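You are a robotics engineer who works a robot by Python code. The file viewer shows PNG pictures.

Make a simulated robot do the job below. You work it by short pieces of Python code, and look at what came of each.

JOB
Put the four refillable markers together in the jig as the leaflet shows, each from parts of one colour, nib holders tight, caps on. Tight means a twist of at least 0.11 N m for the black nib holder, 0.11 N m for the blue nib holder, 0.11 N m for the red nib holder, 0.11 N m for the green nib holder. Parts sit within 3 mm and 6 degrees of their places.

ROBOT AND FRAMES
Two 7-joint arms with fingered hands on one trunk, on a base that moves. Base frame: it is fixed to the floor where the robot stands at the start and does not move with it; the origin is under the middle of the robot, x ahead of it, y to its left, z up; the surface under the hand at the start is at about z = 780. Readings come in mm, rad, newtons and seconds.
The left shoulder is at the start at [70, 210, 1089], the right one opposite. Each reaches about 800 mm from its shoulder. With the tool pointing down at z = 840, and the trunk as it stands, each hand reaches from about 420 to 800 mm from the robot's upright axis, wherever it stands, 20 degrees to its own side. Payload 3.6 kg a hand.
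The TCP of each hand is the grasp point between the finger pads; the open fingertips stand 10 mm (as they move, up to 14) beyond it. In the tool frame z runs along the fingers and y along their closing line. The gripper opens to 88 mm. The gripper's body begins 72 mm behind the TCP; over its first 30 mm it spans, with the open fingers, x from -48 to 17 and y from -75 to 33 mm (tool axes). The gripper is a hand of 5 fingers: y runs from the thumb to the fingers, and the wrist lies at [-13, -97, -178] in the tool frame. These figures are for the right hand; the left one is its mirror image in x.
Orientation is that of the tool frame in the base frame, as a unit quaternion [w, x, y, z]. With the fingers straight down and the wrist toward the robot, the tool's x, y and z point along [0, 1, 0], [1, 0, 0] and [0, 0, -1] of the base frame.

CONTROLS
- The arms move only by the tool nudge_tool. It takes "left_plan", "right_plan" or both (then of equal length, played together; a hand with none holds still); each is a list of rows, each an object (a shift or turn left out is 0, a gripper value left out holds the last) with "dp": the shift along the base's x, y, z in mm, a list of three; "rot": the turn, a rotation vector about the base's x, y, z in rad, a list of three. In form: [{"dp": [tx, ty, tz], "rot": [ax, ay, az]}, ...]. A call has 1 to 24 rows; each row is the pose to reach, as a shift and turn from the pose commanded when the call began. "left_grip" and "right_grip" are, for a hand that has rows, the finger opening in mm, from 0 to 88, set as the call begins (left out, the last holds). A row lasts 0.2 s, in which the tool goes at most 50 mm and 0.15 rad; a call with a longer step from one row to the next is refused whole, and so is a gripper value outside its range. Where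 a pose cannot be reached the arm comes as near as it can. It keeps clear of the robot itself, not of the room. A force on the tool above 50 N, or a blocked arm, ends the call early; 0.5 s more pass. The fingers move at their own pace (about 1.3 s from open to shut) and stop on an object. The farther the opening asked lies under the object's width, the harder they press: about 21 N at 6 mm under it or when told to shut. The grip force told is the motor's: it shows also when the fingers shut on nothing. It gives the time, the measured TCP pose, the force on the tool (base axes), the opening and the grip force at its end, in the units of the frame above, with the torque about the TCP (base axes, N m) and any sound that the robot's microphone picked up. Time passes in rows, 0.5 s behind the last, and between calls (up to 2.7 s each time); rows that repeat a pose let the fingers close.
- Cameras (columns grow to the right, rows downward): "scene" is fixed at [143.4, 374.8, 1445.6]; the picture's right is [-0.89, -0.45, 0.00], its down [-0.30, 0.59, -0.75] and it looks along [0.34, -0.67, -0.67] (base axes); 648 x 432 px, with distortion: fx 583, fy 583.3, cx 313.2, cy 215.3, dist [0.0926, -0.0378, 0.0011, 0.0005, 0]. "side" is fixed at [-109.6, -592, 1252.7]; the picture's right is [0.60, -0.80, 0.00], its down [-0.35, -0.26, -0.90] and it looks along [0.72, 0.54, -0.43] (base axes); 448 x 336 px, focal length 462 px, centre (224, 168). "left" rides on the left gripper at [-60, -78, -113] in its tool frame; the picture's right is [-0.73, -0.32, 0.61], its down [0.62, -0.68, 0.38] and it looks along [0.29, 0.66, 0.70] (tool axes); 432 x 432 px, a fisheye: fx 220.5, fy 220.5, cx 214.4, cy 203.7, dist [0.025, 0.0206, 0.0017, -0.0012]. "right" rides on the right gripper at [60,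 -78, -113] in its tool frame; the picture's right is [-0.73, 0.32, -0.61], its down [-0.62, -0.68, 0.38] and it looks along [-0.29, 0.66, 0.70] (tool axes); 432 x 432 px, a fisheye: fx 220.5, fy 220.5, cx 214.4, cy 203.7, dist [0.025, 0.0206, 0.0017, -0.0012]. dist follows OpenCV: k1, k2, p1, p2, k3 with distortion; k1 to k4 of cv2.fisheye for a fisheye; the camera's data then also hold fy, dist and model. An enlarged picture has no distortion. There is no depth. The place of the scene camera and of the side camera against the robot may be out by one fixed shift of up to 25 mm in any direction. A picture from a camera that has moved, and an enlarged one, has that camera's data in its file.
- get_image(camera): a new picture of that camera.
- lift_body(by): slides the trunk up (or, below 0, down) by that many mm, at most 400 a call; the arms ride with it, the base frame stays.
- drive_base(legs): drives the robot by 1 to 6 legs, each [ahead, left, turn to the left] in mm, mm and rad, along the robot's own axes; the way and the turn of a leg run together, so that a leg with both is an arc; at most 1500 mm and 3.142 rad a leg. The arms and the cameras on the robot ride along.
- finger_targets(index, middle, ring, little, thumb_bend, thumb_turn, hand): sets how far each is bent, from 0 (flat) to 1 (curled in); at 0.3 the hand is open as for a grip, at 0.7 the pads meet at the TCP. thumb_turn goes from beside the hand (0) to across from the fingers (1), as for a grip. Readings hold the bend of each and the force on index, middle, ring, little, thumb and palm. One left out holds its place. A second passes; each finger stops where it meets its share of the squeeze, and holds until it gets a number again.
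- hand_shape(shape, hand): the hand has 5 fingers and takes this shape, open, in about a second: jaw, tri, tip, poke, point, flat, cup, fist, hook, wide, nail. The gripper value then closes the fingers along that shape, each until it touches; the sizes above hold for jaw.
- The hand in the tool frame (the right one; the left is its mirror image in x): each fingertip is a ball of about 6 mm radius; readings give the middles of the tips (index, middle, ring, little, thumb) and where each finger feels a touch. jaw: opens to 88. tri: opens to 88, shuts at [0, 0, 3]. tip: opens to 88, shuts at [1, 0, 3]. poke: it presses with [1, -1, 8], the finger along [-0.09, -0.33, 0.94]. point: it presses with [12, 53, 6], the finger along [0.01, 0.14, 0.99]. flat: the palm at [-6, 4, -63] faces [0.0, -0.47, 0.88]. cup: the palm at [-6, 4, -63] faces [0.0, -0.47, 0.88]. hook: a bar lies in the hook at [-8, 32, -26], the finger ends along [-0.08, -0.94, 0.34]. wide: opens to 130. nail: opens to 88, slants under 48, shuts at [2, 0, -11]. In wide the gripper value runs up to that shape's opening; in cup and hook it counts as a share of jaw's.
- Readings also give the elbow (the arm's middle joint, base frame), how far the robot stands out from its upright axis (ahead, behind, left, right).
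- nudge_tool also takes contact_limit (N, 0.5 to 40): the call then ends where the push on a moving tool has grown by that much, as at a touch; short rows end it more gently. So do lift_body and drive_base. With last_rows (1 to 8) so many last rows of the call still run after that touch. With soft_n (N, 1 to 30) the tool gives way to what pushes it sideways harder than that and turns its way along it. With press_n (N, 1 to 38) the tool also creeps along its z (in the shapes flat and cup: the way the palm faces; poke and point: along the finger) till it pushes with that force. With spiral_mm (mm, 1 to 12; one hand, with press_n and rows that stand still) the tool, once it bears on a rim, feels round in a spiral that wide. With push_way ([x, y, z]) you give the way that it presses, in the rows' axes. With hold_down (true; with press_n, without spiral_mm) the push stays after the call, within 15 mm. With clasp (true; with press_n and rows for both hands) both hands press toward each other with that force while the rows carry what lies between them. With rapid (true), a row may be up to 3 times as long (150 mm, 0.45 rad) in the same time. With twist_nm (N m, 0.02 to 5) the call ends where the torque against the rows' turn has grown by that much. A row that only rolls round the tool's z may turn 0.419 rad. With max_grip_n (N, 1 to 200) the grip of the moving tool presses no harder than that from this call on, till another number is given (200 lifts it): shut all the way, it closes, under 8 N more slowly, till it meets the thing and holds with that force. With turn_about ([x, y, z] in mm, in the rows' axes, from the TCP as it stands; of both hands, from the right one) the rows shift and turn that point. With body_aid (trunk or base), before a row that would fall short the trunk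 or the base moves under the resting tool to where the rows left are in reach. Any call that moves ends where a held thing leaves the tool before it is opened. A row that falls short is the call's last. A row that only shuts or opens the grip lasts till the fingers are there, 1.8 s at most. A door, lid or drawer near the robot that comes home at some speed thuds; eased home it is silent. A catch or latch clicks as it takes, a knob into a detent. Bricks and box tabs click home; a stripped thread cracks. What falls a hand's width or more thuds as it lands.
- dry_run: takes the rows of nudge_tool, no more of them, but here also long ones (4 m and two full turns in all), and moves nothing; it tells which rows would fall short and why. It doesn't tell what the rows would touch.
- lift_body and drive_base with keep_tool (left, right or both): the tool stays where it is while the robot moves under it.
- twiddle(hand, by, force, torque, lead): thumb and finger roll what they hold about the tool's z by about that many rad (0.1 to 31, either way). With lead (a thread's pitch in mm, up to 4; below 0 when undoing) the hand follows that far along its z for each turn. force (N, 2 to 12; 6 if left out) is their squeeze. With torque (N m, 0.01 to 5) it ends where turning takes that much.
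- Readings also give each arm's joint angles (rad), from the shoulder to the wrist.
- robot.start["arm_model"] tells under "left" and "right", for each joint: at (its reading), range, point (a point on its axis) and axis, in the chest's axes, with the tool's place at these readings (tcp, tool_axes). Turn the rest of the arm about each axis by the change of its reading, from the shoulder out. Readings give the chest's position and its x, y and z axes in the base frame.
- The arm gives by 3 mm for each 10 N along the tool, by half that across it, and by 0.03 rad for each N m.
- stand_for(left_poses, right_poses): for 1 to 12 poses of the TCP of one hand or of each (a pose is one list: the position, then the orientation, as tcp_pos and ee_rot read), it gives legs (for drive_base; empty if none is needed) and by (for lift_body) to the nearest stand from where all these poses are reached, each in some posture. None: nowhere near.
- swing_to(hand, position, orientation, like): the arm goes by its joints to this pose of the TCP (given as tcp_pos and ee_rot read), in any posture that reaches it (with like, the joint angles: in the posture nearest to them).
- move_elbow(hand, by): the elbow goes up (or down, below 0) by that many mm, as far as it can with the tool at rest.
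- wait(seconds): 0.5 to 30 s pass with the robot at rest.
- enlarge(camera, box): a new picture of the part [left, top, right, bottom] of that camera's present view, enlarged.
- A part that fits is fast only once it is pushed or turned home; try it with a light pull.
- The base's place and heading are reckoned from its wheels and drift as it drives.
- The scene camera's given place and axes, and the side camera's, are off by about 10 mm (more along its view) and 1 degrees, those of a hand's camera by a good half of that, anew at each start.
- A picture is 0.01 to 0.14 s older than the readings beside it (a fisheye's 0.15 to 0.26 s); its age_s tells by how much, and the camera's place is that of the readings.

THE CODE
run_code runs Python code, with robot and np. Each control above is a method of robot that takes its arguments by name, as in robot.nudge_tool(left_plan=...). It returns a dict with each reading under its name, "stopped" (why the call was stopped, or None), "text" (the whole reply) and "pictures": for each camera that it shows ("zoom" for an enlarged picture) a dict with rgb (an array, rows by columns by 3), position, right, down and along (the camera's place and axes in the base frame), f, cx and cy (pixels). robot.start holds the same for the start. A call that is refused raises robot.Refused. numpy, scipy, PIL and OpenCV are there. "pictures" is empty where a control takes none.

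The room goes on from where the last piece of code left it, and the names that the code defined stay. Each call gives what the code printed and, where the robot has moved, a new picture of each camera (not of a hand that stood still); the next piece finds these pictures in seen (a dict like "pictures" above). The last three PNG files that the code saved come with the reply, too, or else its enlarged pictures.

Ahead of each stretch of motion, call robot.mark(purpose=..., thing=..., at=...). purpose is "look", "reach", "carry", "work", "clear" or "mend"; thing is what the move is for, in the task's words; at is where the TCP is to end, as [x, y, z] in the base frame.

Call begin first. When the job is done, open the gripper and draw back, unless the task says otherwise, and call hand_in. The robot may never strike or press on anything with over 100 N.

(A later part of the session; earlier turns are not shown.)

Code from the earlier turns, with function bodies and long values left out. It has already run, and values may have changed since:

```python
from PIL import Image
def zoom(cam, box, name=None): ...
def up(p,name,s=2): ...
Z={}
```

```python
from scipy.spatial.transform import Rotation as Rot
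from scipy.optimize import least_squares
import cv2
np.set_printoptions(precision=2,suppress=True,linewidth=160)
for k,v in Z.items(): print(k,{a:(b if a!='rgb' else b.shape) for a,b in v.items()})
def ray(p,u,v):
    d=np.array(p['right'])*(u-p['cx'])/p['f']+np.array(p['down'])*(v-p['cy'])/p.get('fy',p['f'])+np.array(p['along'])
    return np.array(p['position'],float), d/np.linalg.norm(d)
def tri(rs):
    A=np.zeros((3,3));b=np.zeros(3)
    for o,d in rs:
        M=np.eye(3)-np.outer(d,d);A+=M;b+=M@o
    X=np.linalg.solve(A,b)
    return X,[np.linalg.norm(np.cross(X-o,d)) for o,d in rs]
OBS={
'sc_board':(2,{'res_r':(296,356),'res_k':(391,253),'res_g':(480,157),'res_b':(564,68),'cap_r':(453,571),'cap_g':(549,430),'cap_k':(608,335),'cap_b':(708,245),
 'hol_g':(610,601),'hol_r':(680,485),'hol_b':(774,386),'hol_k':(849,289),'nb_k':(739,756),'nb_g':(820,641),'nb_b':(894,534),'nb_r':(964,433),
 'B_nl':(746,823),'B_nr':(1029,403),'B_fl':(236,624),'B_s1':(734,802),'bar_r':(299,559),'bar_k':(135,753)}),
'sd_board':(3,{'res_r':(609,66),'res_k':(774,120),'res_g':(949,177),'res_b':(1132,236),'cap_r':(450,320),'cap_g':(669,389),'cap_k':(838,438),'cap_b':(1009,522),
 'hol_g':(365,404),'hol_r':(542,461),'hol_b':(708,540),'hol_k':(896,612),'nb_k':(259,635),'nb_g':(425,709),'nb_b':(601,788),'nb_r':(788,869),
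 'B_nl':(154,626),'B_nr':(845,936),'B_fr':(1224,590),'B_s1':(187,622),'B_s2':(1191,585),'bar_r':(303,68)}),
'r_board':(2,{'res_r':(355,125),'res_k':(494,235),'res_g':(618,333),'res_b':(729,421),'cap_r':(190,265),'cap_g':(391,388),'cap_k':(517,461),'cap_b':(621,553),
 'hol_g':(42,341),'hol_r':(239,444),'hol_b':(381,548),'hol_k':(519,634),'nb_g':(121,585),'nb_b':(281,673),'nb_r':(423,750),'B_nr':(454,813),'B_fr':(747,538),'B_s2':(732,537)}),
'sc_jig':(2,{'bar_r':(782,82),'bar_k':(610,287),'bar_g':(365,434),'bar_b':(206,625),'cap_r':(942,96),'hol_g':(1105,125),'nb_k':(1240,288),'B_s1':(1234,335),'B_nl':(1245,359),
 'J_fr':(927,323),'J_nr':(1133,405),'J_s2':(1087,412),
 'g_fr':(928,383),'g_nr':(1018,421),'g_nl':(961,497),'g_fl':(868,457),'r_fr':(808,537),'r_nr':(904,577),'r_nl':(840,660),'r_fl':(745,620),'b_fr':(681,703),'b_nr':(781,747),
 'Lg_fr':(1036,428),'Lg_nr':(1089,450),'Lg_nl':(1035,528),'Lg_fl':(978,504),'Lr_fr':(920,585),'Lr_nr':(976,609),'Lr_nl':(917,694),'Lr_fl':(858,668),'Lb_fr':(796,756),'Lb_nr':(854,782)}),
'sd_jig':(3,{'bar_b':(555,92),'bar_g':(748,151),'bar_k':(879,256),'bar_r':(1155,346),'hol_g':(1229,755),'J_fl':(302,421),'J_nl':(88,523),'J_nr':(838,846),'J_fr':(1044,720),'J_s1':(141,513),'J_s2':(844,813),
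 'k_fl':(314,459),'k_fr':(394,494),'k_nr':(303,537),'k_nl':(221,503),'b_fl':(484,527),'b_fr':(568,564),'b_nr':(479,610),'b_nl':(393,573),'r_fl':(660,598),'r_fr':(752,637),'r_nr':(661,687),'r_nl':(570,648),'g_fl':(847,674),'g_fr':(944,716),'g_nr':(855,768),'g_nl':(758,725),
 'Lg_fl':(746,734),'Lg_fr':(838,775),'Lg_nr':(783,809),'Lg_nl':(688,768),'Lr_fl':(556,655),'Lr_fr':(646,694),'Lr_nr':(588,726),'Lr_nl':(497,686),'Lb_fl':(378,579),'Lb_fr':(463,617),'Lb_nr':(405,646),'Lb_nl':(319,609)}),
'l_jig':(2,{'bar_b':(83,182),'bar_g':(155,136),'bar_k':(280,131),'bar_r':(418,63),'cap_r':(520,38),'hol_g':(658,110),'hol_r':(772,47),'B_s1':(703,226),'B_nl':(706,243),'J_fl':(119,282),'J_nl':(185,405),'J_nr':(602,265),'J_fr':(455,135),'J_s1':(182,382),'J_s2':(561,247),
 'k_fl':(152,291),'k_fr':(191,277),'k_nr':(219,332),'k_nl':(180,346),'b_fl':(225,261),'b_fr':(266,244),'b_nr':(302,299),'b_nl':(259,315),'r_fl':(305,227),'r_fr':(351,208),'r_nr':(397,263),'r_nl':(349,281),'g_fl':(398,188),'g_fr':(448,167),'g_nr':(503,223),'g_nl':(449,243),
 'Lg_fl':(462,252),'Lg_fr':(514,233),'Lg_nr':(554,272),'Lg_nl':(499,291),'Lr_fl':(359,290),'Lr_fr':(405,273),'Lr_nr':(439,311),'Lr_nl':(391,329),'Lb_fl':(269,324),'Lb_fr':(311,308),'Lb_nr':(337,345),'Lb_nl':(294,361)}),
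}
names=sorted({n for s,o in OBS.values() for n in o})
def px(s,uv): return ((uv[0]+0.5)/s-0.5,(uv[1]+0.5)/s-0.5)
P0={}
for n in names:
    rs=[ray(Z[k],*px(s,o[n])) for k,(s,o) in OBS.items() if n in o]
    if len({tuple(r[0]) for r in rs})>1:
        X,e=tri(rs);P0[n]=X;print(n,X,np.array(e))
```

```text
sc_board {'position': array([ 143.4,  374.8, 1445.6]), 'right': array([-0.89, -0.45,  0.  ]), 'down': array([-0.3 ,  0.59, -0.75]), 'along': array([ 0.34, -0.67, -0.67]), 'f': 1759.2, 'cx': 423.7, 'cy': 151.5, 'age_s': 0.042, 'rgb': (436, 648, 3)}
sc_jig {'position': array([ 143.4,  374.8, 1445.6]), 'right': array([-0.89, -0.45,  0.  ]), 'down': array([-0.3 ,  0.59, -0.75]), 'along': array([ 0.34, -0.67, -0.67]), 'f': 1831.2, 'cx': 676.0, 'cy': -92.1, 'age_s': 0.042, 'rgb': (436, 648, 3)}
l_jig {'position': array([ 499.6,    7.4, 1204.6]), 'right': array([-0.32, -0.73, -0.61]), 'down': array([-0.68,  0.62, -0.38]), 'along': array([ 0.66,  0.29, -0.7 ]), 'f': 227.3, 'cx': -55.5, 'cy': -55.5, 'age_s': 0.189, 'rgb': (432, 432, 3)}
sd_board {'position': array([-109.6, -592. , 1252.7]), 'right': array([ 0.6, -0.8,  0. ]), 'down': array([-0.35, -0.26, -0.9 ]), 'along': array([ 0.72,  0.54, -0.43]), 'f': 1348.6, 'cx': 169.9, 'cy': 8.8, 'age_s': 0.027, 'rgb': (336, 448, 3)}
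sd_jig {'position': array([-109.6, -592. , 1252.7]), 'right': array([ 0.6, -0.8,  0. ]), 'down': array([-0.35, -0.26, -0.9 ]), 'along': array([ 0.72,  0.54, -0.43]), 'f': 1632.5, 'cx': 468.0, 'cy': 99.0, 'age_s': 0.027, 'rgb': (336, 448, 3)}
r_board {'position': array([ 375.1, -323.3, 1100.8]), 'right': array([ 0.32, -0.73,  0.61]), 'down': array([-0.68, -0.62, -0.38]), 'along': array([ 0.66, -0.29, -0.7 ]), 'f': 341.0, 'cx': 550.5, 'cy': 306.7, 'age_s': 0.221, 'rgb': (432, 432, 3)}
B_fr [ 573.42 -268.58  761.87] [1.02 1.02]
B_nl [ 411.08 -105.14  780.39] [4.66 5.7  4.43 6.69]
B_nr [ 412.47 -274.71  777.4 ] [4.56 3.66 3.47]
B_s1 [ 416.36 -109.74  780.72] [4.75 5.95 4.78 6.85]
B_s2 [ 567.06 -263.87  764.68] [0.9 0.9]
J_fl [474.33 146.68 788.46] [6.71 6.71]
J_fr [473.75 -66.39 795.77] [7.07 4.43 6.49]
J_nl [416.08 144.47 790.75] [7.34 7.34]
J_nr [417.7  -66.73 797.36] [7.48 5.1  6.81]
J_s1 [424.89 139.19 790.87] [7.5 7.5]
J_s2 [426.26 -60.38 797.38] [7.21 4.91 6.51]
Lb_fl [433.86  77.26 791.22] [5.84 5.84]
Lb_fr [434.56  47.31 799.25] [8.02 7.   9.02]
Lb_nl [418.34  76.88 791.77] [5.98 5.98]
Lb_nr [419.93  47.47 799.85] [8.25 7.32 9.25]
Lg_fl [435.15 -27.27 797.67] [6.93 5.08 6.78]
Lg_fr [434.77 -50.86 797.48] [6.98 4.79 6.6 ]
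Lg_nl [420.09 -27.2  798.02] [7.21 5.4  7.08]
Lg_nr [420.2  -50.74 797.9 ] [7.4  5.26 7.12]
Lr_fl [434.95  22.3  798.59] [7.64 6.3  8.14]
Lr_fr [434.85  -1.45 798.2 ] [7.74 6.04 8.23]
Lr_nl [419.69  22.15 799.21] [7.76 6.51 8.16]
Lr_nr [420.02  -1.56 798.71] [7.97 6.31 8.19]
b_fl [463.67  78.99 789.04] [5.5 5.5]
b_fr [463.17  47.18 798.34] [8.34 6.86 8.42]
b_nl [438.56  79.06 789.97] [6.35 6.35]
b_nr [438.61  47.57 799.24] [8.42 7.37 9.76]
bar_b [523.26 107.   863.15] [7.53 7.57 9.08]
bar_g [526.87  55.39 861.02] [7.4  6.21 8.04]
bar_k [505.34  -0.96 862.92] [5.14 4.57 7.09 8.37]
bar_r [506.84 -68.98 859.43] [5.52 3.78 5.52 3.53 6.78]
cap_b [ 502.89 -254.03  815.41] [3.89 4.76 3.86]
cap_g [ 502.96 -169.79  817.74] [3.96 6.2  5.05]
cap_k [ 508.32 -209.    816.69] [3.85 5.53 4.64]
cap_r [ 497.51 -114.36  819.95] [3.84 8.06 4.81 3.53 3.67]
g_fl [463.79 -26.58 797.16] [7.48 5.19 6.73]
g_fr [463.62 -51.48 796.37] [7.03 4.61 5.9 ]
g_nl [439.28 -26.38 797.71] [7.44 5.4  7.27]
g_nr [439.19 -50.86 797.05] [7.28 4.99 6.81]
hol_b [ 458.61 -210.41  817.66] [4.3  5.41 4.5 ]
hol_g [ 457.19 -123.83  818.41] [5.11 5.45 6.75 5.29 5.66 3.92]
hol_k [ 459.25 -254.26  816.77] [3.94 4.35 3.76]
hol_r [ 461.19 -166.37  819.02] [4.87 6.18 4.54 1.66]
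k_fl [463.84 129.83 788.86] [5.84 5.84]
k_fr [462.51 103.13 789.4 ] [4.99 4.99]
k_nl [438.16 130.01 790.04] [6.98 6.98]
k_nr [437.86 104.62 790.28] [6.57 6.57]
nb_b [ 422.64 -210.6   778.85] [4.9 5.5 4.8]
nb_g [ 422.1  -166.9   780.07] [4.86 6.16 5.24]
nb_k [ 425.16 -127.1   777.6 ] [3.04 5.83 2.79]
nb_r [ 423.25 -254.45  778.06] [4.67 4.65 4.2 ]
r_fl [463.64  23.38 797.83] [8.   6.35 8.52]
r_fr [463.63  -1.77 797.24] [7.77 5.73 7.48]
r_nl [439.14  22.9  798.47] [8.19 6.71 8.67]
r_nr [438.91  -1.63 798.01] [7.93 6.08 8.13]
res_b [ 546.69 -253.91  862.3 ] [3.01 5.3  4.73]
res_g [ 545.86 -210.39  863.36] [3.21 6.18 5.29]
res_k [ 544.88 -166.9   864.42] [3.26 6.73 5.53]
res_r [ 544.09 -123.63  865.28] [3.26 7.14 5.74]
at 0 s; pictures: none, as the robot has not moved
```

```python
CAMS=['scene','side','left','right']
DATA=[]  # (cam, picdata, name, u, v, sigma_px)
def meta(p): return {a:(np.array(b,float) if a in('position','right','down','along') else b) for a,b in p.items() if a!='rgb'}
camof={'sc':'scene','sd':'side','l':'left','r':'right'}
for k,(s,o) in OBS.items():
    for n,uv in o.items():
        DATA.append((camof[k.split('_')[0]],meta(Z[k]),n,*px(s,uv),0.7))
def Rcam(p):
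    R=np.array([p['right'],p['down'],p['along']]).T
    U,_,V=np.linalg.svd(R); return U@V
def pose(p,c):
    R=Rcam(p); return np.array(p['position'])+R@c[:3], R@Rot.from_rotvec(c[3:6]).as_matrix()
def proj(p,c,X):
    o,R=pose(p,c); x=(np.atleast_2d(X)-o)@R
    if p.get('model')=='fisheye':
        r=np.hypot(x[:,0],x[:,1]); th=np.arctan2(r,x[:,2]); k=p['dist']
        td=th*(1+k[0]*th**2+k[1]*th**4+k[2]*th**6+k[3]*th**8)
        a=x[:,0]/r*td;b=x[:,1]/r*td
    else:
        a=x[:,0]/x[:,2];b=x[:,1]/x[:,2]
        if p.get('model')=='radial':
            k1,k2,p1,p2,k3=p['dist'];r2=a*a+b*b;g=1+k1*r2+k2*r2**2+k3*r2**3
            a,b=a*g+2*p1*a*b+p2*(r2+2*a*a), b*g+p1*(r2+2*b*b)+2*p2*a*b
    return np.stack([a*p['f']+p['cx'],b*p.get('fy',p['f'])+p['cy']],1)
C={c:np.zeros(6) for c in CAMS}
PT=dict(P0)
def BA(extra=None,verbose=True):
    cnt={}
    for c,p,n,u,v,s in DATA: cnt.setdefault(n,set()).add(tuple(np.round(p['position'],0)))
    ns=[n for n in sorted(cnt) if len(cnt[n])>1]
    for n in ns:
        if n not in PT: PT[n]=tri([ray(p,u,v) for c,p,m,u,v,s in DATA if m==n])[0]
    idx={n:i for i,n in enumerate(ns)}
    groups={}
    for c,p,n,u,v,s in DATA:
        if n in idx: groups.setdefault((c,tuple(p['position']),tuple(p['along']),p['f'],p['cx'],p['cy']),[c,p,[]])[2].append((idx[n],u,v,s))
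    G=[(CAMS.index(c),p,np.array(l)) for c,p,l in groups.values()]
    sig=np.array([[15,15,20,.017,.017,.017]]*2+[[4,4,5,.008,.008,.008]]*2)
    def f(x):
        cs=x[:24].reshape(4,6);X=x[24:].reshape(-1,3);r=[(cs/sig).ravel()]
        for ci,p,l in G:
            r.append(((proj(p,cs[ci],X[l[:,0].astype(int)])-l[:,1:3])/l[:,3:4]).ravel())
        if extra: r.append(extra({n:X[i] for n,i in idx.items()}))
        return np.concatenate(r)
    x0=np.concatenate([np.concatenate([C[c] for c in CAMS]),np.concatenate([PT[n] for n in ns])])
    s=least_squares(f,x0,loss='soft_l1',f_scale=2,x_scale='jac')
    for i,c in enumerate(CAMS): C[c]=s.x[6*i:6*i+6]
    for n,i in idx.items(): PT[n]=s.x[24+3*i:27+3*i]
    cov=np.linalg.inv(s.jac.T@s.jac); sd=np.sqrt(np.diag(cov))
    if verbose:
        print('rms',np.sqrt(np.mean(s.fun[24:]**2)))
        for i,c in enumerate(CAMS): print(c,C[c][:3],np.degrees(C[c][3:]),'sd',sd[6*i:6*i+3],np.degrees(sd[6*i+3:6*i+6]))
    return s,sd,idx
def level(X):
    r=[]
    for grp in (['J_fl','J_fr','J_nl','J_nr']+[a+'_'+b for a in 'kbrg' for b in('fl','fr','nl','nr')],['res_'+c for c in 'kbrg'],['cap_'+c for c in 'kbrg'],['hol_'+c for c in 'kbrg'],['bar_'+c for c in 'kbrg'],['B_nl','B_nr','B_fr']):
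        z=np.array([X[n][2] for n in grp if n in X]); r+=list((z-z.mean())/0.2)
    return np.array(r)
s,sd,idx=BA(level)
for n,i in idx.items(): print(n,PT[n],sd[24+3*i:27+3*i])
```

```text
rms 0.5071640345695473
scene [ 11.15   3.87 -25.  ] [ 0.44 -0.56  0.01] sd [5.5  4.98 9.88] [0.19 0.32 0.28]
side [-6.57 -7.32 -7.63] [ 0.55  0.23 -0.34] sd [5.04 4.99 9.69] [0.2  0.29 0.19]
left [ 3.28 -0.32  3.11] [ 0.12  0.41 -0.37] sd [3.93 3.04 3.82] [0.29 0.27 0.27]
right [ 0.73 -2.17 -1.94] [ 0.05  0.4  -0.02] sd [3.08 3.61 3.77] [0.31 0.29 0.27]
B_fr [ 560.98 -272.54  788.85] [4.48 3.54 6.32]
B_nl [ 410.08 -102.37  788.92] [3.54 3.28 6.32]
B_nr [ 411.86 -272.84  788.84] [3.6  3.44 6.32]
B_s1 [ 415.33 -106.85  789.78] [3.54 3.27 6.31]
B_s2 [ 555.56 -267.63  790.74] [4.43 3.55 6.41]
J_fl [472.47 137.64 807.88] [3.93 5.42 6.08]
J_fr [473.25 -64.23 807.82] [3.68 3.48 6.08]
J_nl [416.35 136.9  807.83] [3.78 5.39 6.08]
J_nr [417.77 -64.62 807.86] [3.53 3.47 6.08]
J_s1 [425.01 131.56 807.99] [3.79 5.34 6.11]
J_s2 [426.22 -58.18 807.95] [3.55 3.51 6.08]
Lb_fl [434.22  72.23 808.68] [3.7  4.66 6.09]
Lb_fr [434.26  48.68 808.06] [3.66 4.39 6.08]
Lb_nl [419.21  72.19 808.56] [3.68 4.66 6.09]
Lb_nr [419.72  48.75 808.33] [3.64 4.39 6.08]
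Lg_fl [434.95 -25.11 807.93] [3.58 3.74 6.09]
Lg_fr [434.61 -48.75 808.11] [3.57 3.57 6.08]
Lg_nl [420.01 -25.11 807.93] [3.56 3.74 6.08]
Lg_nr [420.21 -48.77 808.16] [3.54 3.57 6.08]
Lr_fl [434.73  24.02 807.93] [3.63 4.16 6.08]
Lr_fr [434.63   0.   808.02] [3.61 3.94 6.08]
Lr_nl [419.6   23.99 808.19] [3.61 4.16 6.08]
Lr_nr [419.95  -0.   808.2 ] [3.58 3.94 6.08]
b_fl [462.89  73.23 807.88] [3.78 4.68 6.08]
b_fr [462.88  48.76 807.9 ] [3.74 4.4  6.08]
b_nl [438.74  73.38 807.86] [3.71 4.68 6.08]
b_nr [438.29  48.42 807.94] [3.66 4.39 6.08]
bar_b [522.78 109.04 872.05] [4.03 5.03 5.35]
bar_g [525.54  57.16 871.96] [3.98 4.48 5.35]
bar_k [504.26   1.99 872.05] [3.78 3.95 5.35]
bar_r [505.63 -65.05 872.06] [3.74 3.46 5.35]
cap_b [ 501.5  -252.41  827.62] [3.82 3.34 5.87]
cap_g [ 502.66 -168.18  827.67] [3.78 3.14 5.87]
cap_k [ 507.54 -207.45  827.66] [3.82 3.18 5.87]
cap_r [ 497.56 -112.96  827.72] [3.74 3.24 5.87]
g_fl [463.49 -24.56 807.95] [3.66 3.75 6.08]
g_fr [463.17 -49.08 807.86] [3.65 3.57 6.08]
g_nl [439.14 -24.54 807.93] [3.59 3.74 6.08]
g_nr [439.06 -48.81 807.86] [3.57 3.57 6.08]
hol_b [ 457.78 -209.03  828.38] [3.59 3.16 5.84]
hol_g [ 456.96 -121.45  828.42] [3.57 3.2  5.84]
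hol_k [ 458.05 -252.72  828.42] [3.62 3.31 5.84]
hol_r [ 461.51 -165.12  828.42] [3.58 3.13 5.84]
k_fl [462.48 122.26 807.87] [3.86 5.23 6.08]
k_fr [461.53  97.26 807.91] [3.82 4.95 6.08]
k_nl [437.87 122.5  807.87] [3.79 5.23 6.08]
k_nr [437.88  98.24 807.9 ] [3.74 4.95 6.08]
nb_b [ 422.23 -209.    788.94] [3.57 3.17 6.32]
nb_g [ 421.95 -165.19  789.14] [3.56 3.14 6.32]
nb_k [ 421.68 -121.16  788.96] [3.55 3.22 6.32]
nb_r [ 422.6  -252.81  789.11] [3.6  3.33 6.33]
r_fl [463.26  24.8  807.88] [3.71 4.16 6.08]
r_fr [463.27   0.04 807.87] [3.68 3.94 6.08]
r_nl [439.01  24.3  807.89] [3.64 4.16 6.08]
r_nr [438.71  -0.17 807.9 ] [3.61 3.94 6.08]
res_b [ 544.82 -252.35  874.45] [4.04 3.35 5.34]
res_g [ 544.74 -208.89  874.46] [4.01 3.2  5.34]
res_k [ 544.51 -165.26  874.47] [3.99 3.16 5.34]
res_r [ 544.36 -121.66  874.43] [3.98 3.24 5.34]
at 0 s; pictures: none, as the robot has not moved
```

```python
S0=robot.start['pictures']
def zat(cam,X,half,pic=None,asp=None):
    p=pic or (seen[cam] if 'seen' in globals() and cam in seen else S0[cam])
    u,v=proj(p,C[cam],X)[0]
    h,w=p['rgb'].shape[:2]
    hw=half*w/h
    b=[u-hw,v-half,u+hw,v+half]
    b=[int(round(max(0,b[0]))),int(round(max(0,b[1]))),int(round(min(w,b[2]))),int(round(min(h,b[3])))]
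    return zoom(cam,b)
Z['sc_b1']=zoom('scene',[170,250,270,345]); up(Z['sc_b1'],'a.png',2)
Z['sd_b1']=zoom('side',[130,143,190,203]); up(Z['sd_b1'],'b.png',3)
Z['l_b1']=zoom('left',[283,292,347,340]); up(Z['l_b1'],'c.png',3)
for k in ['sc_b1','sd_b1','l_b1']: print(meta(Z[k]))
```

```text
{'position': array([ 143.4,  374.8, 1445.6]), 'right': array([-0.89, -0.45,  0.  ]), 'down': array([-0.3 ,  0.59, -0.75]), 'along': array([ 0.34, -0.67, -0.67]), 'f': 2693.3, 'cx': 752.2, 'cy': -159.4, 'age_s': 0.042}
{'position': array([-109.6, -592. , 1252.7]), 'right': array([ 0.6, -0.8,  0. ]), 'down': array([-0.35, -0.26, -0.9 ]), 'along': array([ 0.72,  0.54, -0.43]), 'f': 2584.8, 'cx': 582.4, 'cy': 140.0, 'age_s': 0.027}
{'position': array([ 499.6,    7.4, 1204.6]), 'right': array([-0.32, -0.73, -0.61]), 'down': array([-0.68,  0.62, -0.38]), 'along': array([ 0.66,  0.29, -0.7 ]), 'f': 985.0, 'cx': -332.8, 'cy': -391.2, 'age_s': 0.189}
at 0 s; pictures: a.png, b.png, c.png
```

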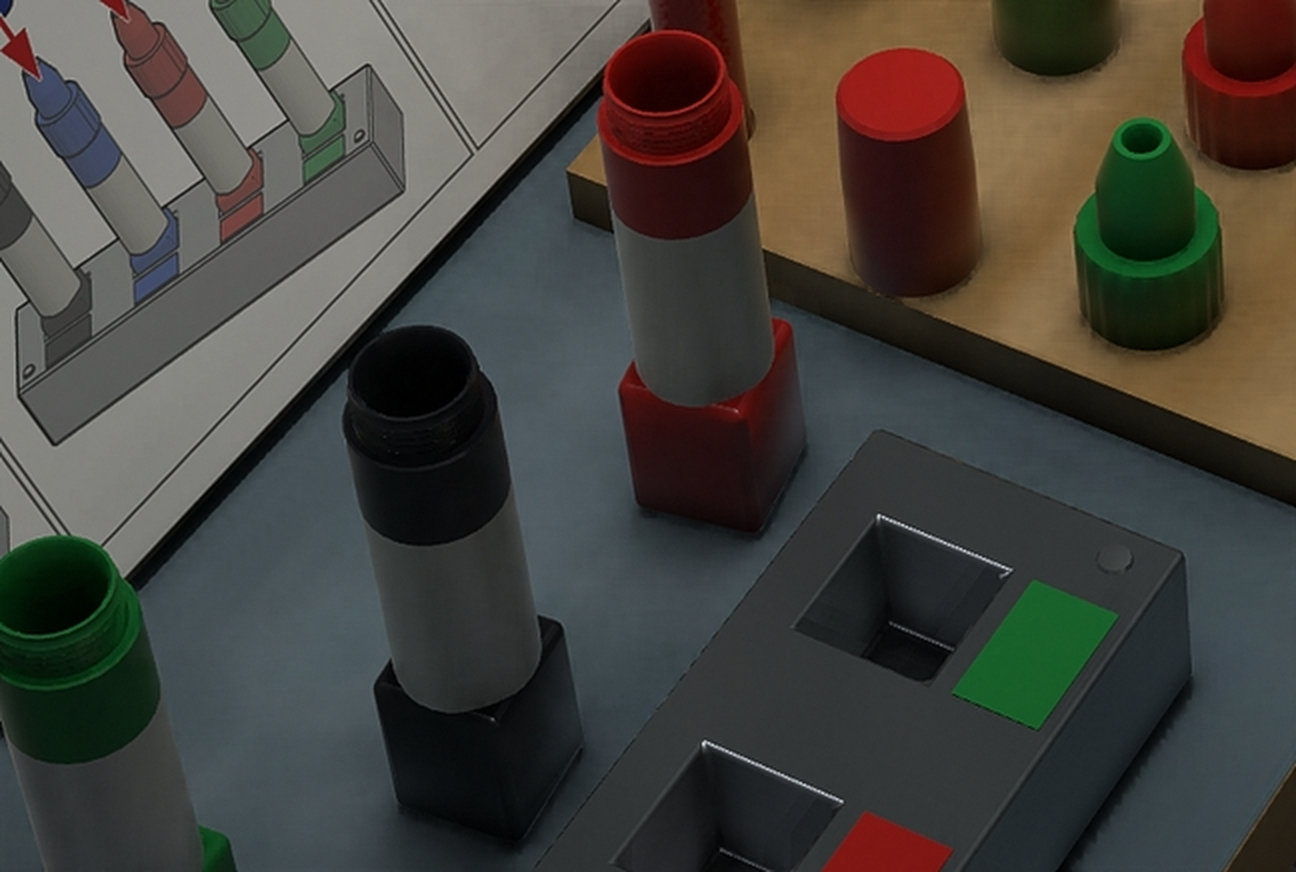

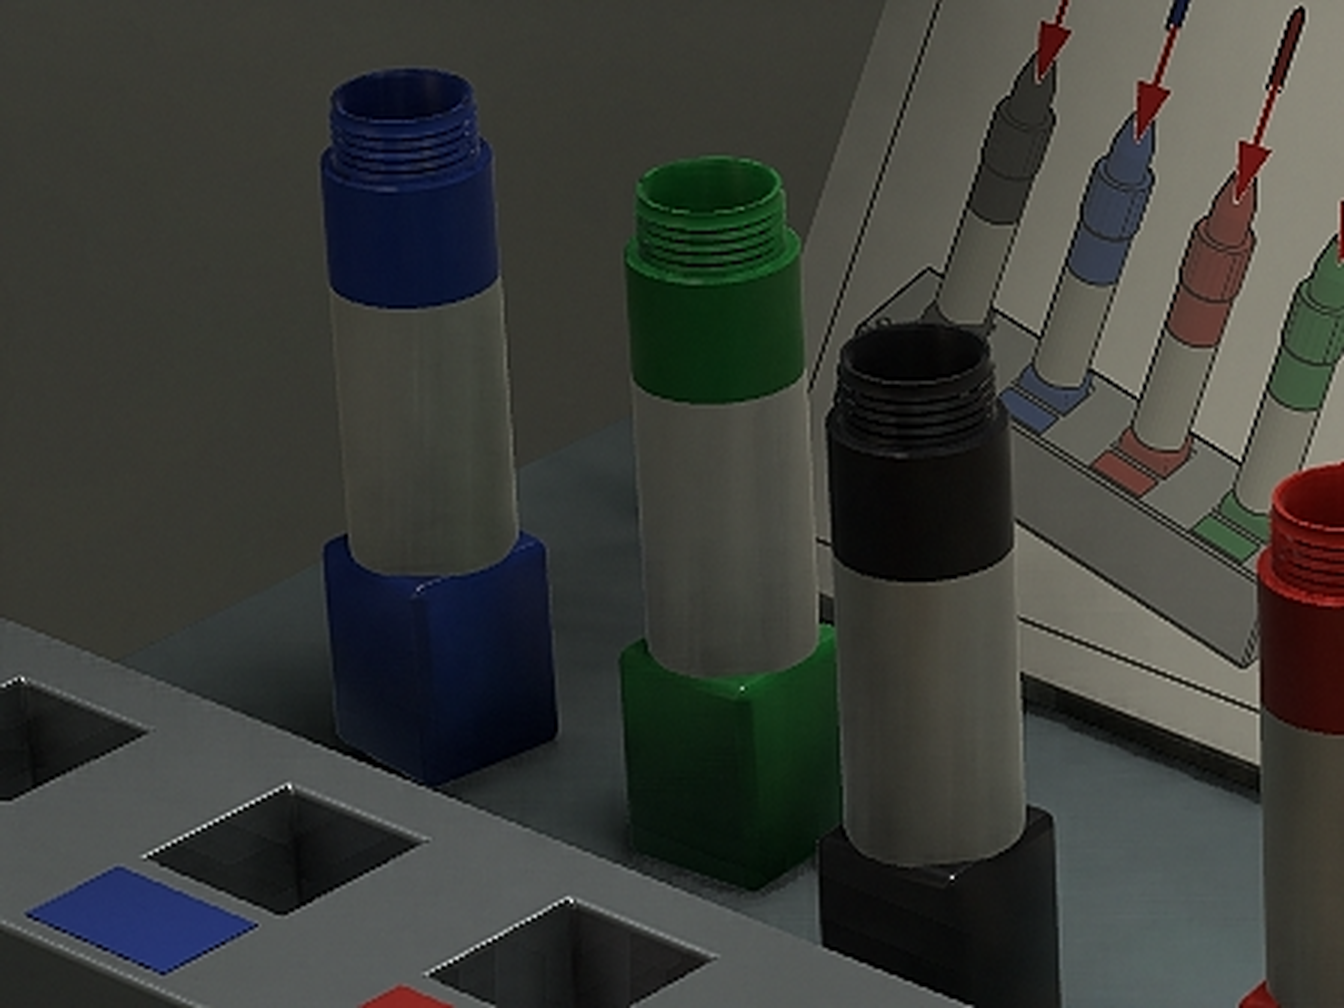

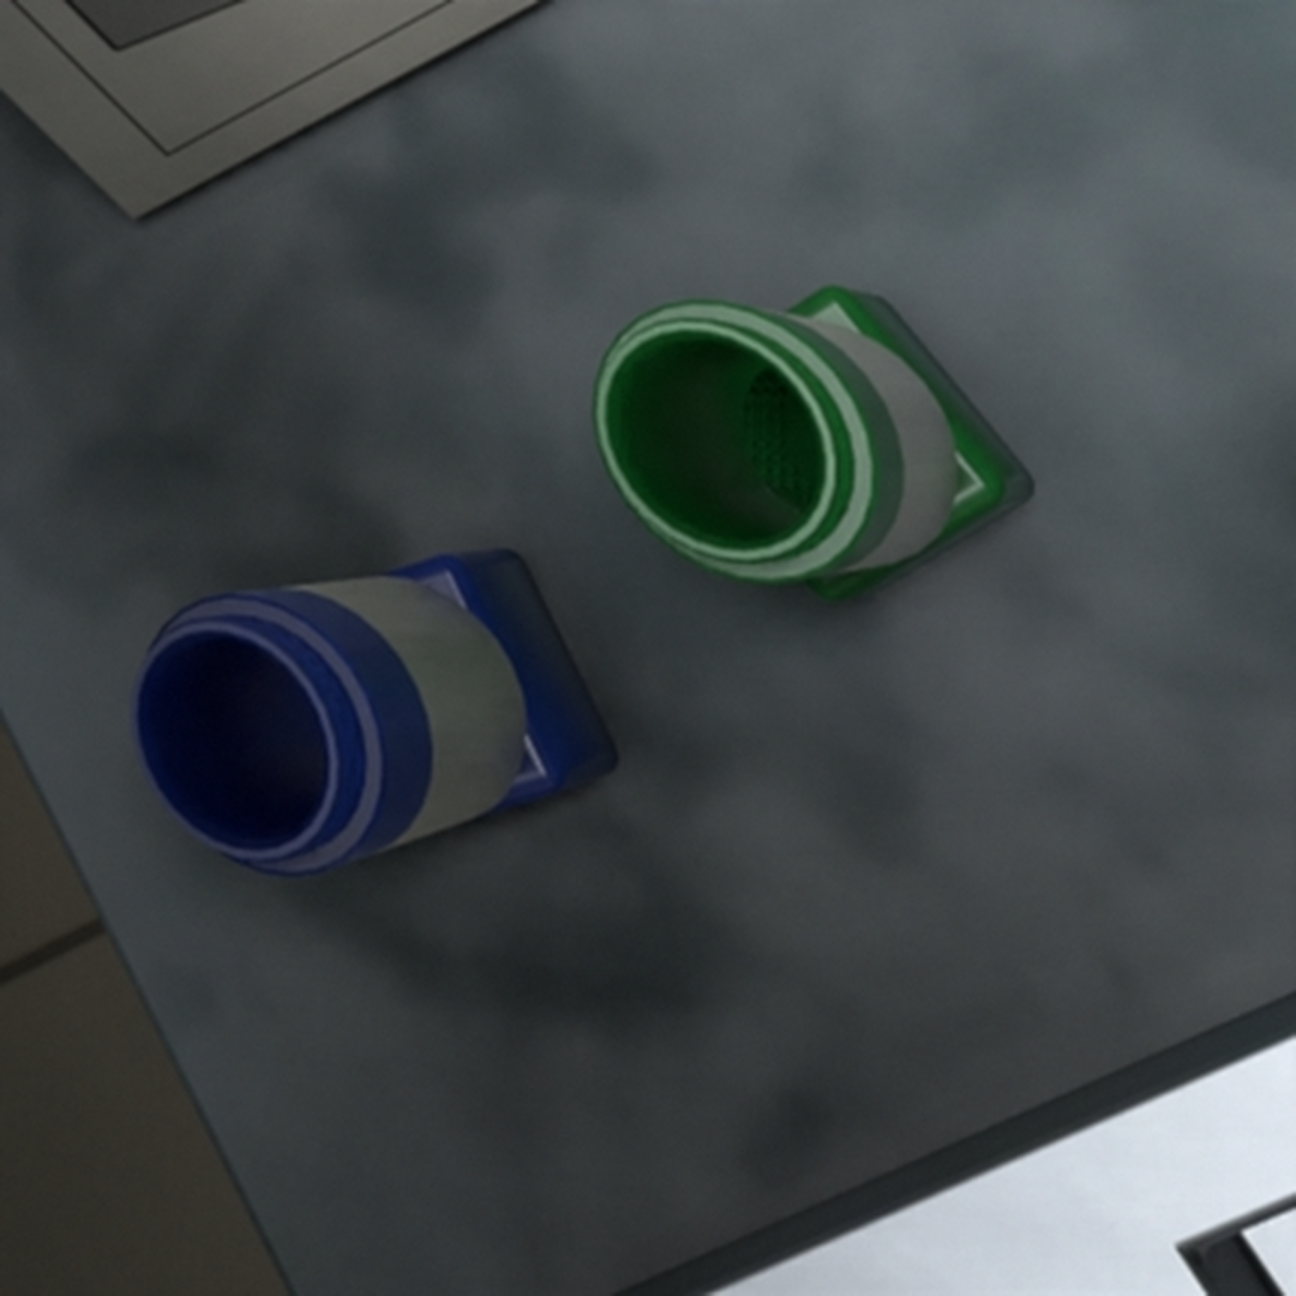

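```python
def rect(p,cam,O,ex,ey,xr,yr,res=10,grid=5,gain=1.0,lab=True):
    O=np.array(O,float);ex=np.array(ex,float);ey=np.array(ey,float)
    xs=np.arange(xr[0],xr[1],1/res);ys=np.arange(yr[1],yr[0],-1/res)
    XX,YY=np.meshgrid(xs,ys)
    P=O+XX.reshape(-1,1)*ex+YY.reshape(-1,1)*ey
    uv=proj(p,C[cam],P).astype(np.float32)
    im=cv2.remap(p['rgb'],uv[:,0].reshape(XX.shape),uv[:,1].reshape(XX.shape),cv2.INTER_CUBIC)
    im=np.clip(255*(im/255.)**(1/gain),0,255).astype(np.uint8)
    if grid:
        ov=im.copy()
        for g in np.arange(np.ceil(xr[0]/grid)*grid,xr[1],grid):
            c=int(round((g-xr[0])*res)); cv2.line(ov,(c,0),(c,im.shape[0]),(255,255,0) if g else (0,255,255),1)
        for g in np.arange(np.ceil(yr[0]/grid)*grid,yr[1],grid):
            c=int(round((yr[1]-g)*res)); cv2.line(ov,(0,c),(im.shape[1],c),(255,255,0) if g else (0,255,255),1)
        im=cv2.addWeighted(im,0.7,ov,0.3,0)
        if lab:
            for g in np.arange(np.ceil(xr[0]/grid)*grid,xr[1],grid):
                cv2.putText(im,'%g'%g,(int((g-xr[0])*res)+1,im.shape[0]-3),0,0.35,(255,255,255),1)
            for g in np.arange(np.ceil(yr[0]/grid)*grid,yr[1],grid):
                cv2.putText(im,'%g'%g,(1,int((yr[1]-g)*res)-2),0,0.35,(255,255,255),1)
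    return im
def vview(p,cam,X,xr,yr,**k):
    o,R=pose(p,C[cam]); d=np.array(X,float)-o; h=d.copy();h[2]=0;h/=np.linalg.norm(h)
    ex=np.array([h[1],-h[0],0])
    return rect(p,cam,X,ex,[0,0,1],xr,yr,**k)
def tview(p,cam,X,r=20,**k):  # top view: right=-y, up=+x
    return rect(p,cam,X,[0,-1,0],[1,0,0],(-r,r),(-r,r),**k)
def save(ims,name,cols=None):
    cols=cols or len(ims)
    H=max(i.shape[0] for i in ims);W=max(i.shape[1] for i in ims)
    rows=(len(ims)+cols-1)//cols
    out=np.zeros((rows*(H+4),cols*(W+4),3),np.uint8)
    for j,i in enumerate(ims):
        r,c=divmod(j,cols);out[r*(H+4):r*(H+4)+i.shape[0],c*(W+4):c*(W+4)+i.shape[1]]=i
    Image.fromarray(out).save(name)
def zpt(cam,X,r,pic=None):
    # enlarged picture of a ball of radius r (mm) round X
    p=pic or CUR[cam]
    X=np.array(X,float)
    pts=X+r*np.array([[1,0,0],[-1,0,0],[0,1,0],[0,-1,0],[0,0,1],[0,0,-1],[.6,.6,.6],[-.6,.6,.6],[.6,-.6,.6],[.6,.6,-.6],[-.6,-.6,.6],[-.6,.6,-.6],[.6,-.6,-.6],[-.6,-.6,-.6]])
    uv=proj(p,C[cam],pts);h,w=p['rgb'].shape[:2]
    b=[max(0,uv[:,0].min()),max(0,uv[:,1].min()),min(w,uv[:,0].max()),min(h,uv[:,1].max())]
    return zoom(cam,[int(np.floor(b[0])),int(np.floor(b[1])),int(np.ceil(b[2])),int(np.ceil(b[3]))])
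CUR=dict(S0)
ims=[]
for n,cam in [('bar_r','side'),('bar_r','scene'),('res_b','side'),('res_b','scene')]:
    X=PT[n].copy();X[2]=780
    p=zpt(cam,X+[0,0,50],55)
    ims.append(vview(p,cam,X,(-20,20),(-15,110),res=8,gain=1.5))
save(ims,'a.png')
ims=[]
for n,cam in [('cap_b','side'),('hol_b','side'),('nb_b','side'),('cap_b','scene'),('hol_b','scene'),('nb_b','scene')]:
    X=PT[n].copy();X[2]=789
    p=zpt(cam,X+[0,0,20],35)
    ims.append(vview(p,cam,X,(-17,17),(-12,52),res=10,gain=1.5))
save(ims,'b.png',3)
for cam in ['side','scene']:
    for n in ['bar_r','hol_b']:
        d=PT[n]-pose(S0[cam],C[cam])[0]; print(cam,n,'tan elev',-d[2]/np.hypot(*d[:2]))
ims=[]
for c in 'bgkr':
    X=PT['bar_'+c].copy();X[2]=810
    p=zpt('left',X,30)
    ims.append(tview(p,'left',X,20,res=12,gain=1.6))
save(ims,'c.png',2)
```

```text
side bar_r tan elev 0.48014481255162983
side hol_b tan elev 0.6305670109685402
scene bar_r tan elev 0.9904175594465159
scene hol_b tan elev 0.9215776977721674
at 0 s; pictures: a.png, b.png, c.png
```

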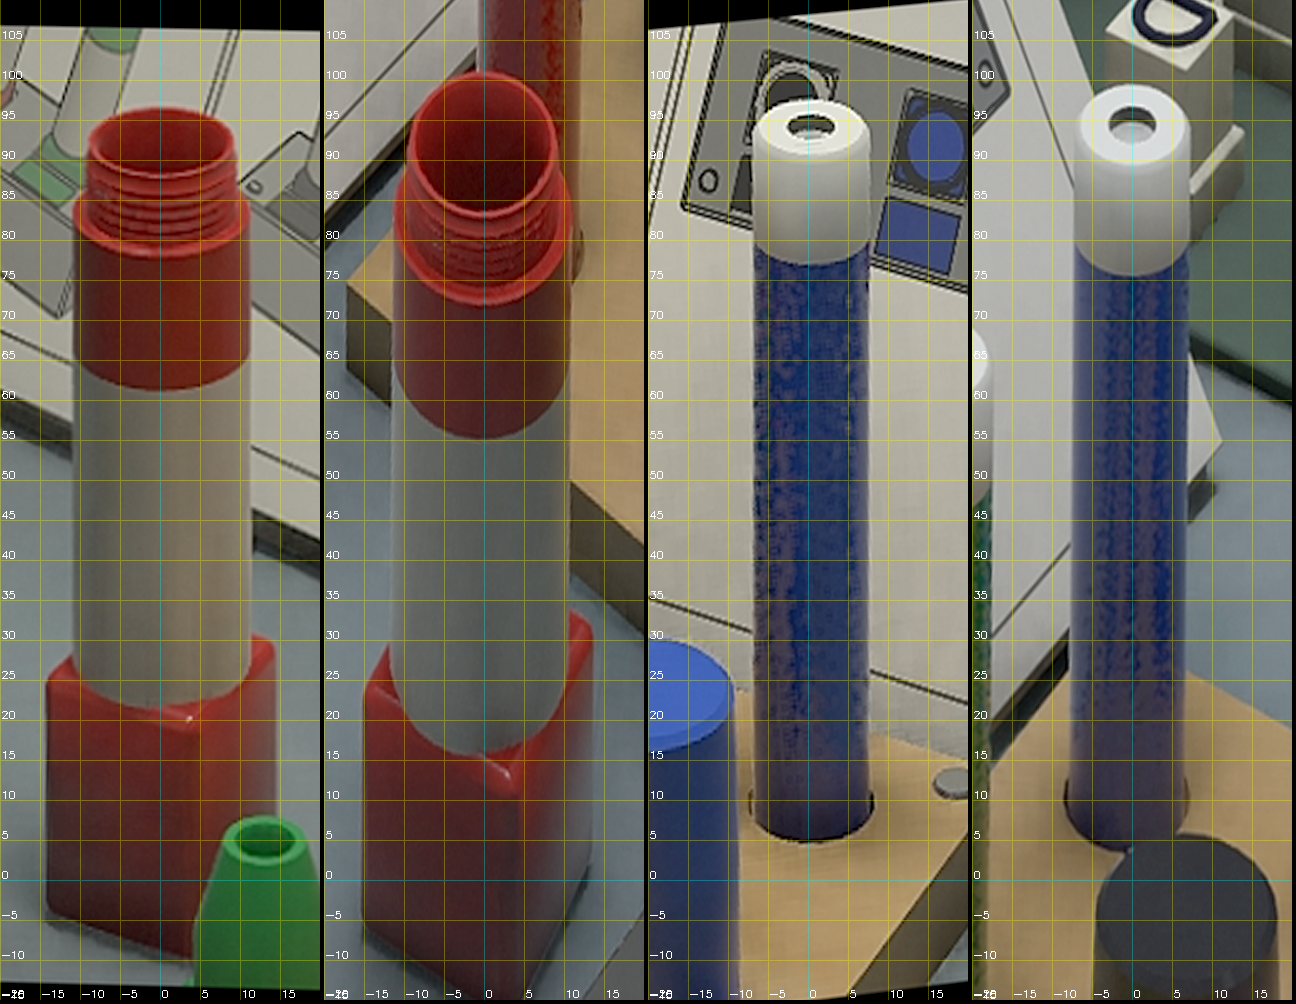

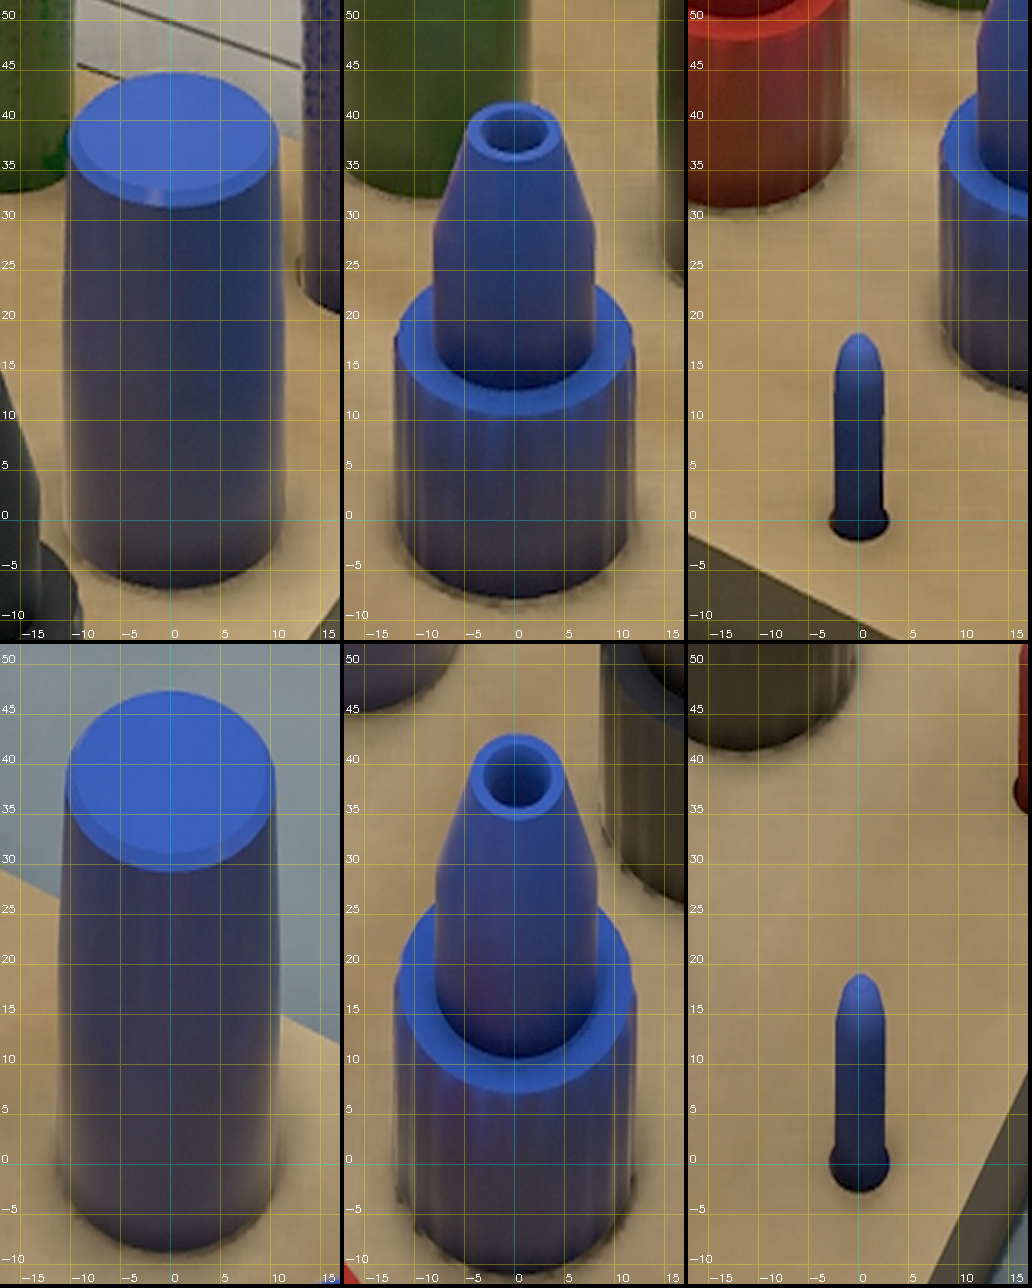

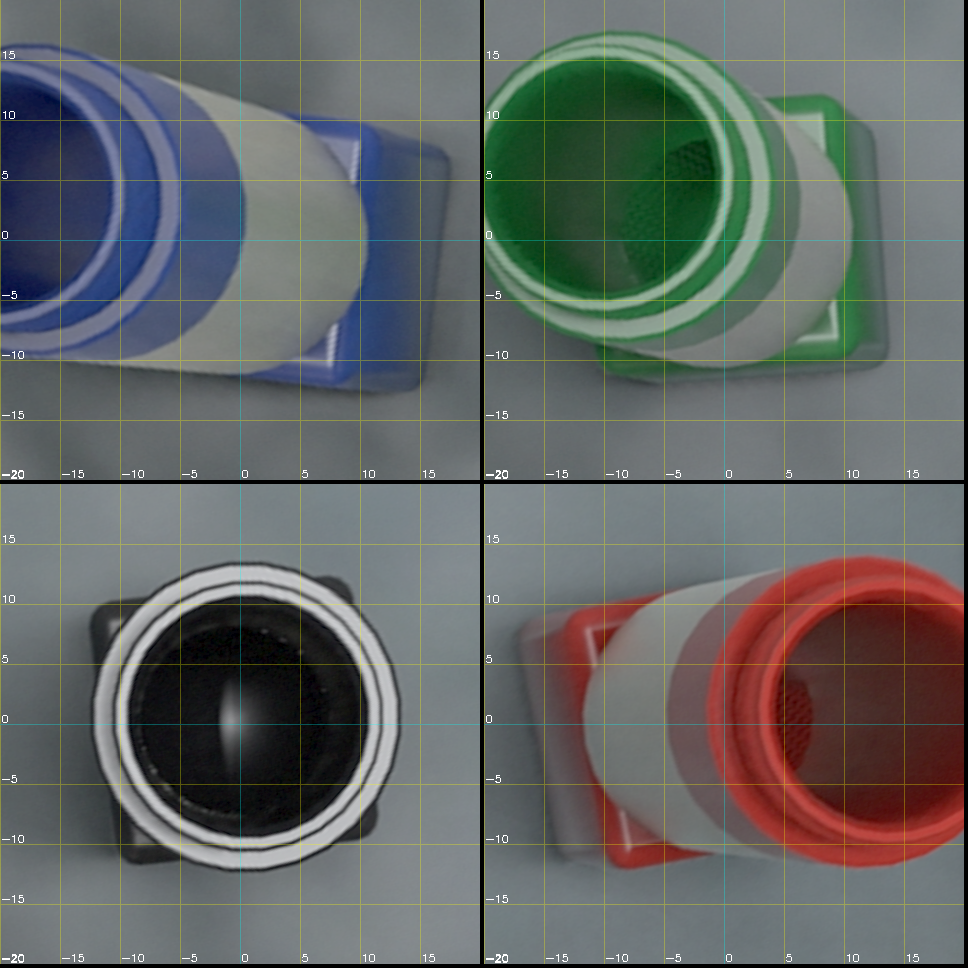

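```python
ST=dict(robot.start)
def q2R(q): return Rot.from_quat([q[1],q[2],q[3],q[0]])
R0=Rot.from_matrix(np.array([[0,1,0],[1,0,0],[0,0,-1]]).T)
def Ryaw(deg): return Rot.from_euler('z',deg,degrees=True)*R0
def dry(hand,poses):
    p0=np.array(ST[hand+'_tcp_pos']);r0=q2R(ST[hand+'_ee_rot'])
    rows=[{'dp':list(map(float,np.array(p)-p0)),'rot':list(map(float,(r*r0.inv()).as_rotvec()))} for p,r in poses]
    return robot.dry_run(**{hand+'_plan':rows})
r=dry('right',[([523,109,930],Ryaw(0)),([523,109,855],Ryaw(0)),([451,110,970],Ryaw(0)),([451,110,860],Ryaw(0))]);print(r['text'])
for yaw in (0,20,40):
    for P in ([451,110,975],[451,110,870],[422,-121,800],[422,-253,800],[545,-253,970]):
        r=dry('right',[([451,-100,980],Ryaw(yaw)),(P,Ryaw(yaw))]);print(yaw,P,r['text'][:300])
up(zoom('side',[290,0,448,200]),'a.png',3)
up(zoom('scene',[300,0,460,120]),'b.png',2)
```

```text
every row is in reach
right fingertips at the last pose, as now bent (base frame): [[498.0, 116.0, 859.0], [499.0, 102.0, 858.0], [499.0, 88.0, 861.0], [497.0, 75.0, 877.0], [399.0, 111.0, 860.0]]
0 [451, 110, 975] every row is in reach
right fingertips at the last pose, as now bent (base frame): [[498.0, 116.0, 974.0], [499.0, 102.0, 973.0], [499.0, 88.0, 976.0], [497.0, 75.0, 992.0], [399.0, 111.0, 975.0]]
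0 [451, 110, 870] every row is in reach
right fingertips at the last pose, as now bent (base frame): [[498.0, 116.0, 869.0], [499.0, 102.0, 868.0], [499.0, 88.0, 871.0], [497.0, 75.0, 887.0], [399.0, 111.0, 870.0]]
0 [422, -121, 800] every row is in reach
right fingertips at the last pose, as now bent (base frame): [[469.0, -115.0, 799.0], [470.0, -129.0, 798.0], [470.0, -143.0, 801.0], [468.0, -156.0, 817.0], [370.0, -120.0, 800.0]]
0 [422, -253, 800] every row is in reach
right fingertips at the last pose, as now bent (base frame): [[469.0, -247.0, 799.0], [470.0, -261.0, 798.0], [470.0, -275.0, 801.0], [468.0, -288.0, 817.0], [370.0, -252.0, 800.0]]
0 [545, -253, 970] every row is in reach
right fingertips at the last pose, as now bent (base frame): [[592.0, -247.0, 969.0], [593.0, -261.0, 968.0], [593.0, -275.0, 971.0], [591.0, -288.0, 987.0], [493.0, -252.0, 970.0]]
20 [451, 110, 975] every row is in reach
right fingertips at the last pose, as now bent (base frame): [[494.0, 132.0, 974.0], [499.0, 120.0, 973.0], [504.0, 106.0, 976.0], [507.0, 94.0, 992.0], [402.0, 94.0, 975.0]]
20 [451, 110, 870] every row is in reach
right fingertips at the last pose, as now bent (base frame): [[494.0, 132.0, 869.0], [499.0, 120.0, 868.0], [504.0, 106.0, 871.0], [507.0, 94.0, 887.0], [402.0, 94.0, 870.0]]
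20 [422, -121, 800] every row is in reach
right fingertips at the last pose, as now bent (base frame): [[465.0, -99.0, 799.0], [470.0, -111.0, 798.0], [475.0, -125.0, 801.0], [478.0, -137.0, 817.0], [373.0, -137.0, 800.0]]
20 [422, -253, 800] every row is in reach
right fingertips at the last pose, as now bent (base frame): [[465.0, -231.0, 799.0], [470.0, -243.0, 798.0], [475.0, -257.0, 801.0], [478.0, -269.0, 817.0], [373.0, -269.0, 800.0]]
20 [545, -253, 970] every row is in reach
right fingertips at the last pose, as now bent (base frame): [[588.0, -231.0, 969.0], [593.0, -243.0, 968.0], [598.0, -257.0, 971.0], [601.0, -269.0, 987.0], [496.0, -269.0, 970.0]]
40 [451, 110, 975] every row is in reach
right fingertips at the last pose, as now bent (base frame): [[484.0, 146.0, 974.0], [494.0, 136.0, 973.0], [503.0, 125.0, 976.0], [509.0, 114.0, 992.0], [411.0, 79.0, 975.0]]
40 [451, 110, 870] every row is in reach
right fingertips at the last pose, as now bent (base frame): [[484.0, 146.0, 869.0], [494.0, 136.0, 868.0], [503.0, 125.0, 871.0], [509.0, 114.0, 887.0], [411.0, 79.0, 870.0]]
40 [422, -121, 800] every row is in reach
right fingertips at the last pose, as now bent (base frame): [[455.0, -85.0, 799.0], [465.0, -95.0, 798.0], [474.0, -106.0, 801.0], [480.0, -117.0, 817.0], [382.0, -152.0, 800.0]]
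40 [422, -253, 800] every row is in reach
right fingertips at the last pose, as now bent (base frame): [[455.0, -217.0, 799.0], [465.0, -227.0, 798.0], [474.0, -238.0, 801.0], [480.0, -249.0, 817.0], [382.0, -284.0, 800.0]]
40 [545, -253, 970] every row is in reach
right fingertips at the last pose, as now bent (base frame): [[578.0, -217.0, 969.0], [588.0, -227.0, 968.0], [597.0, -238.0, 971.0], [603.0, -249.0, 987.0], [505.0, -284.0, 970.0]]
at 0 s; pictures: scene, side, a.png, b.png
```

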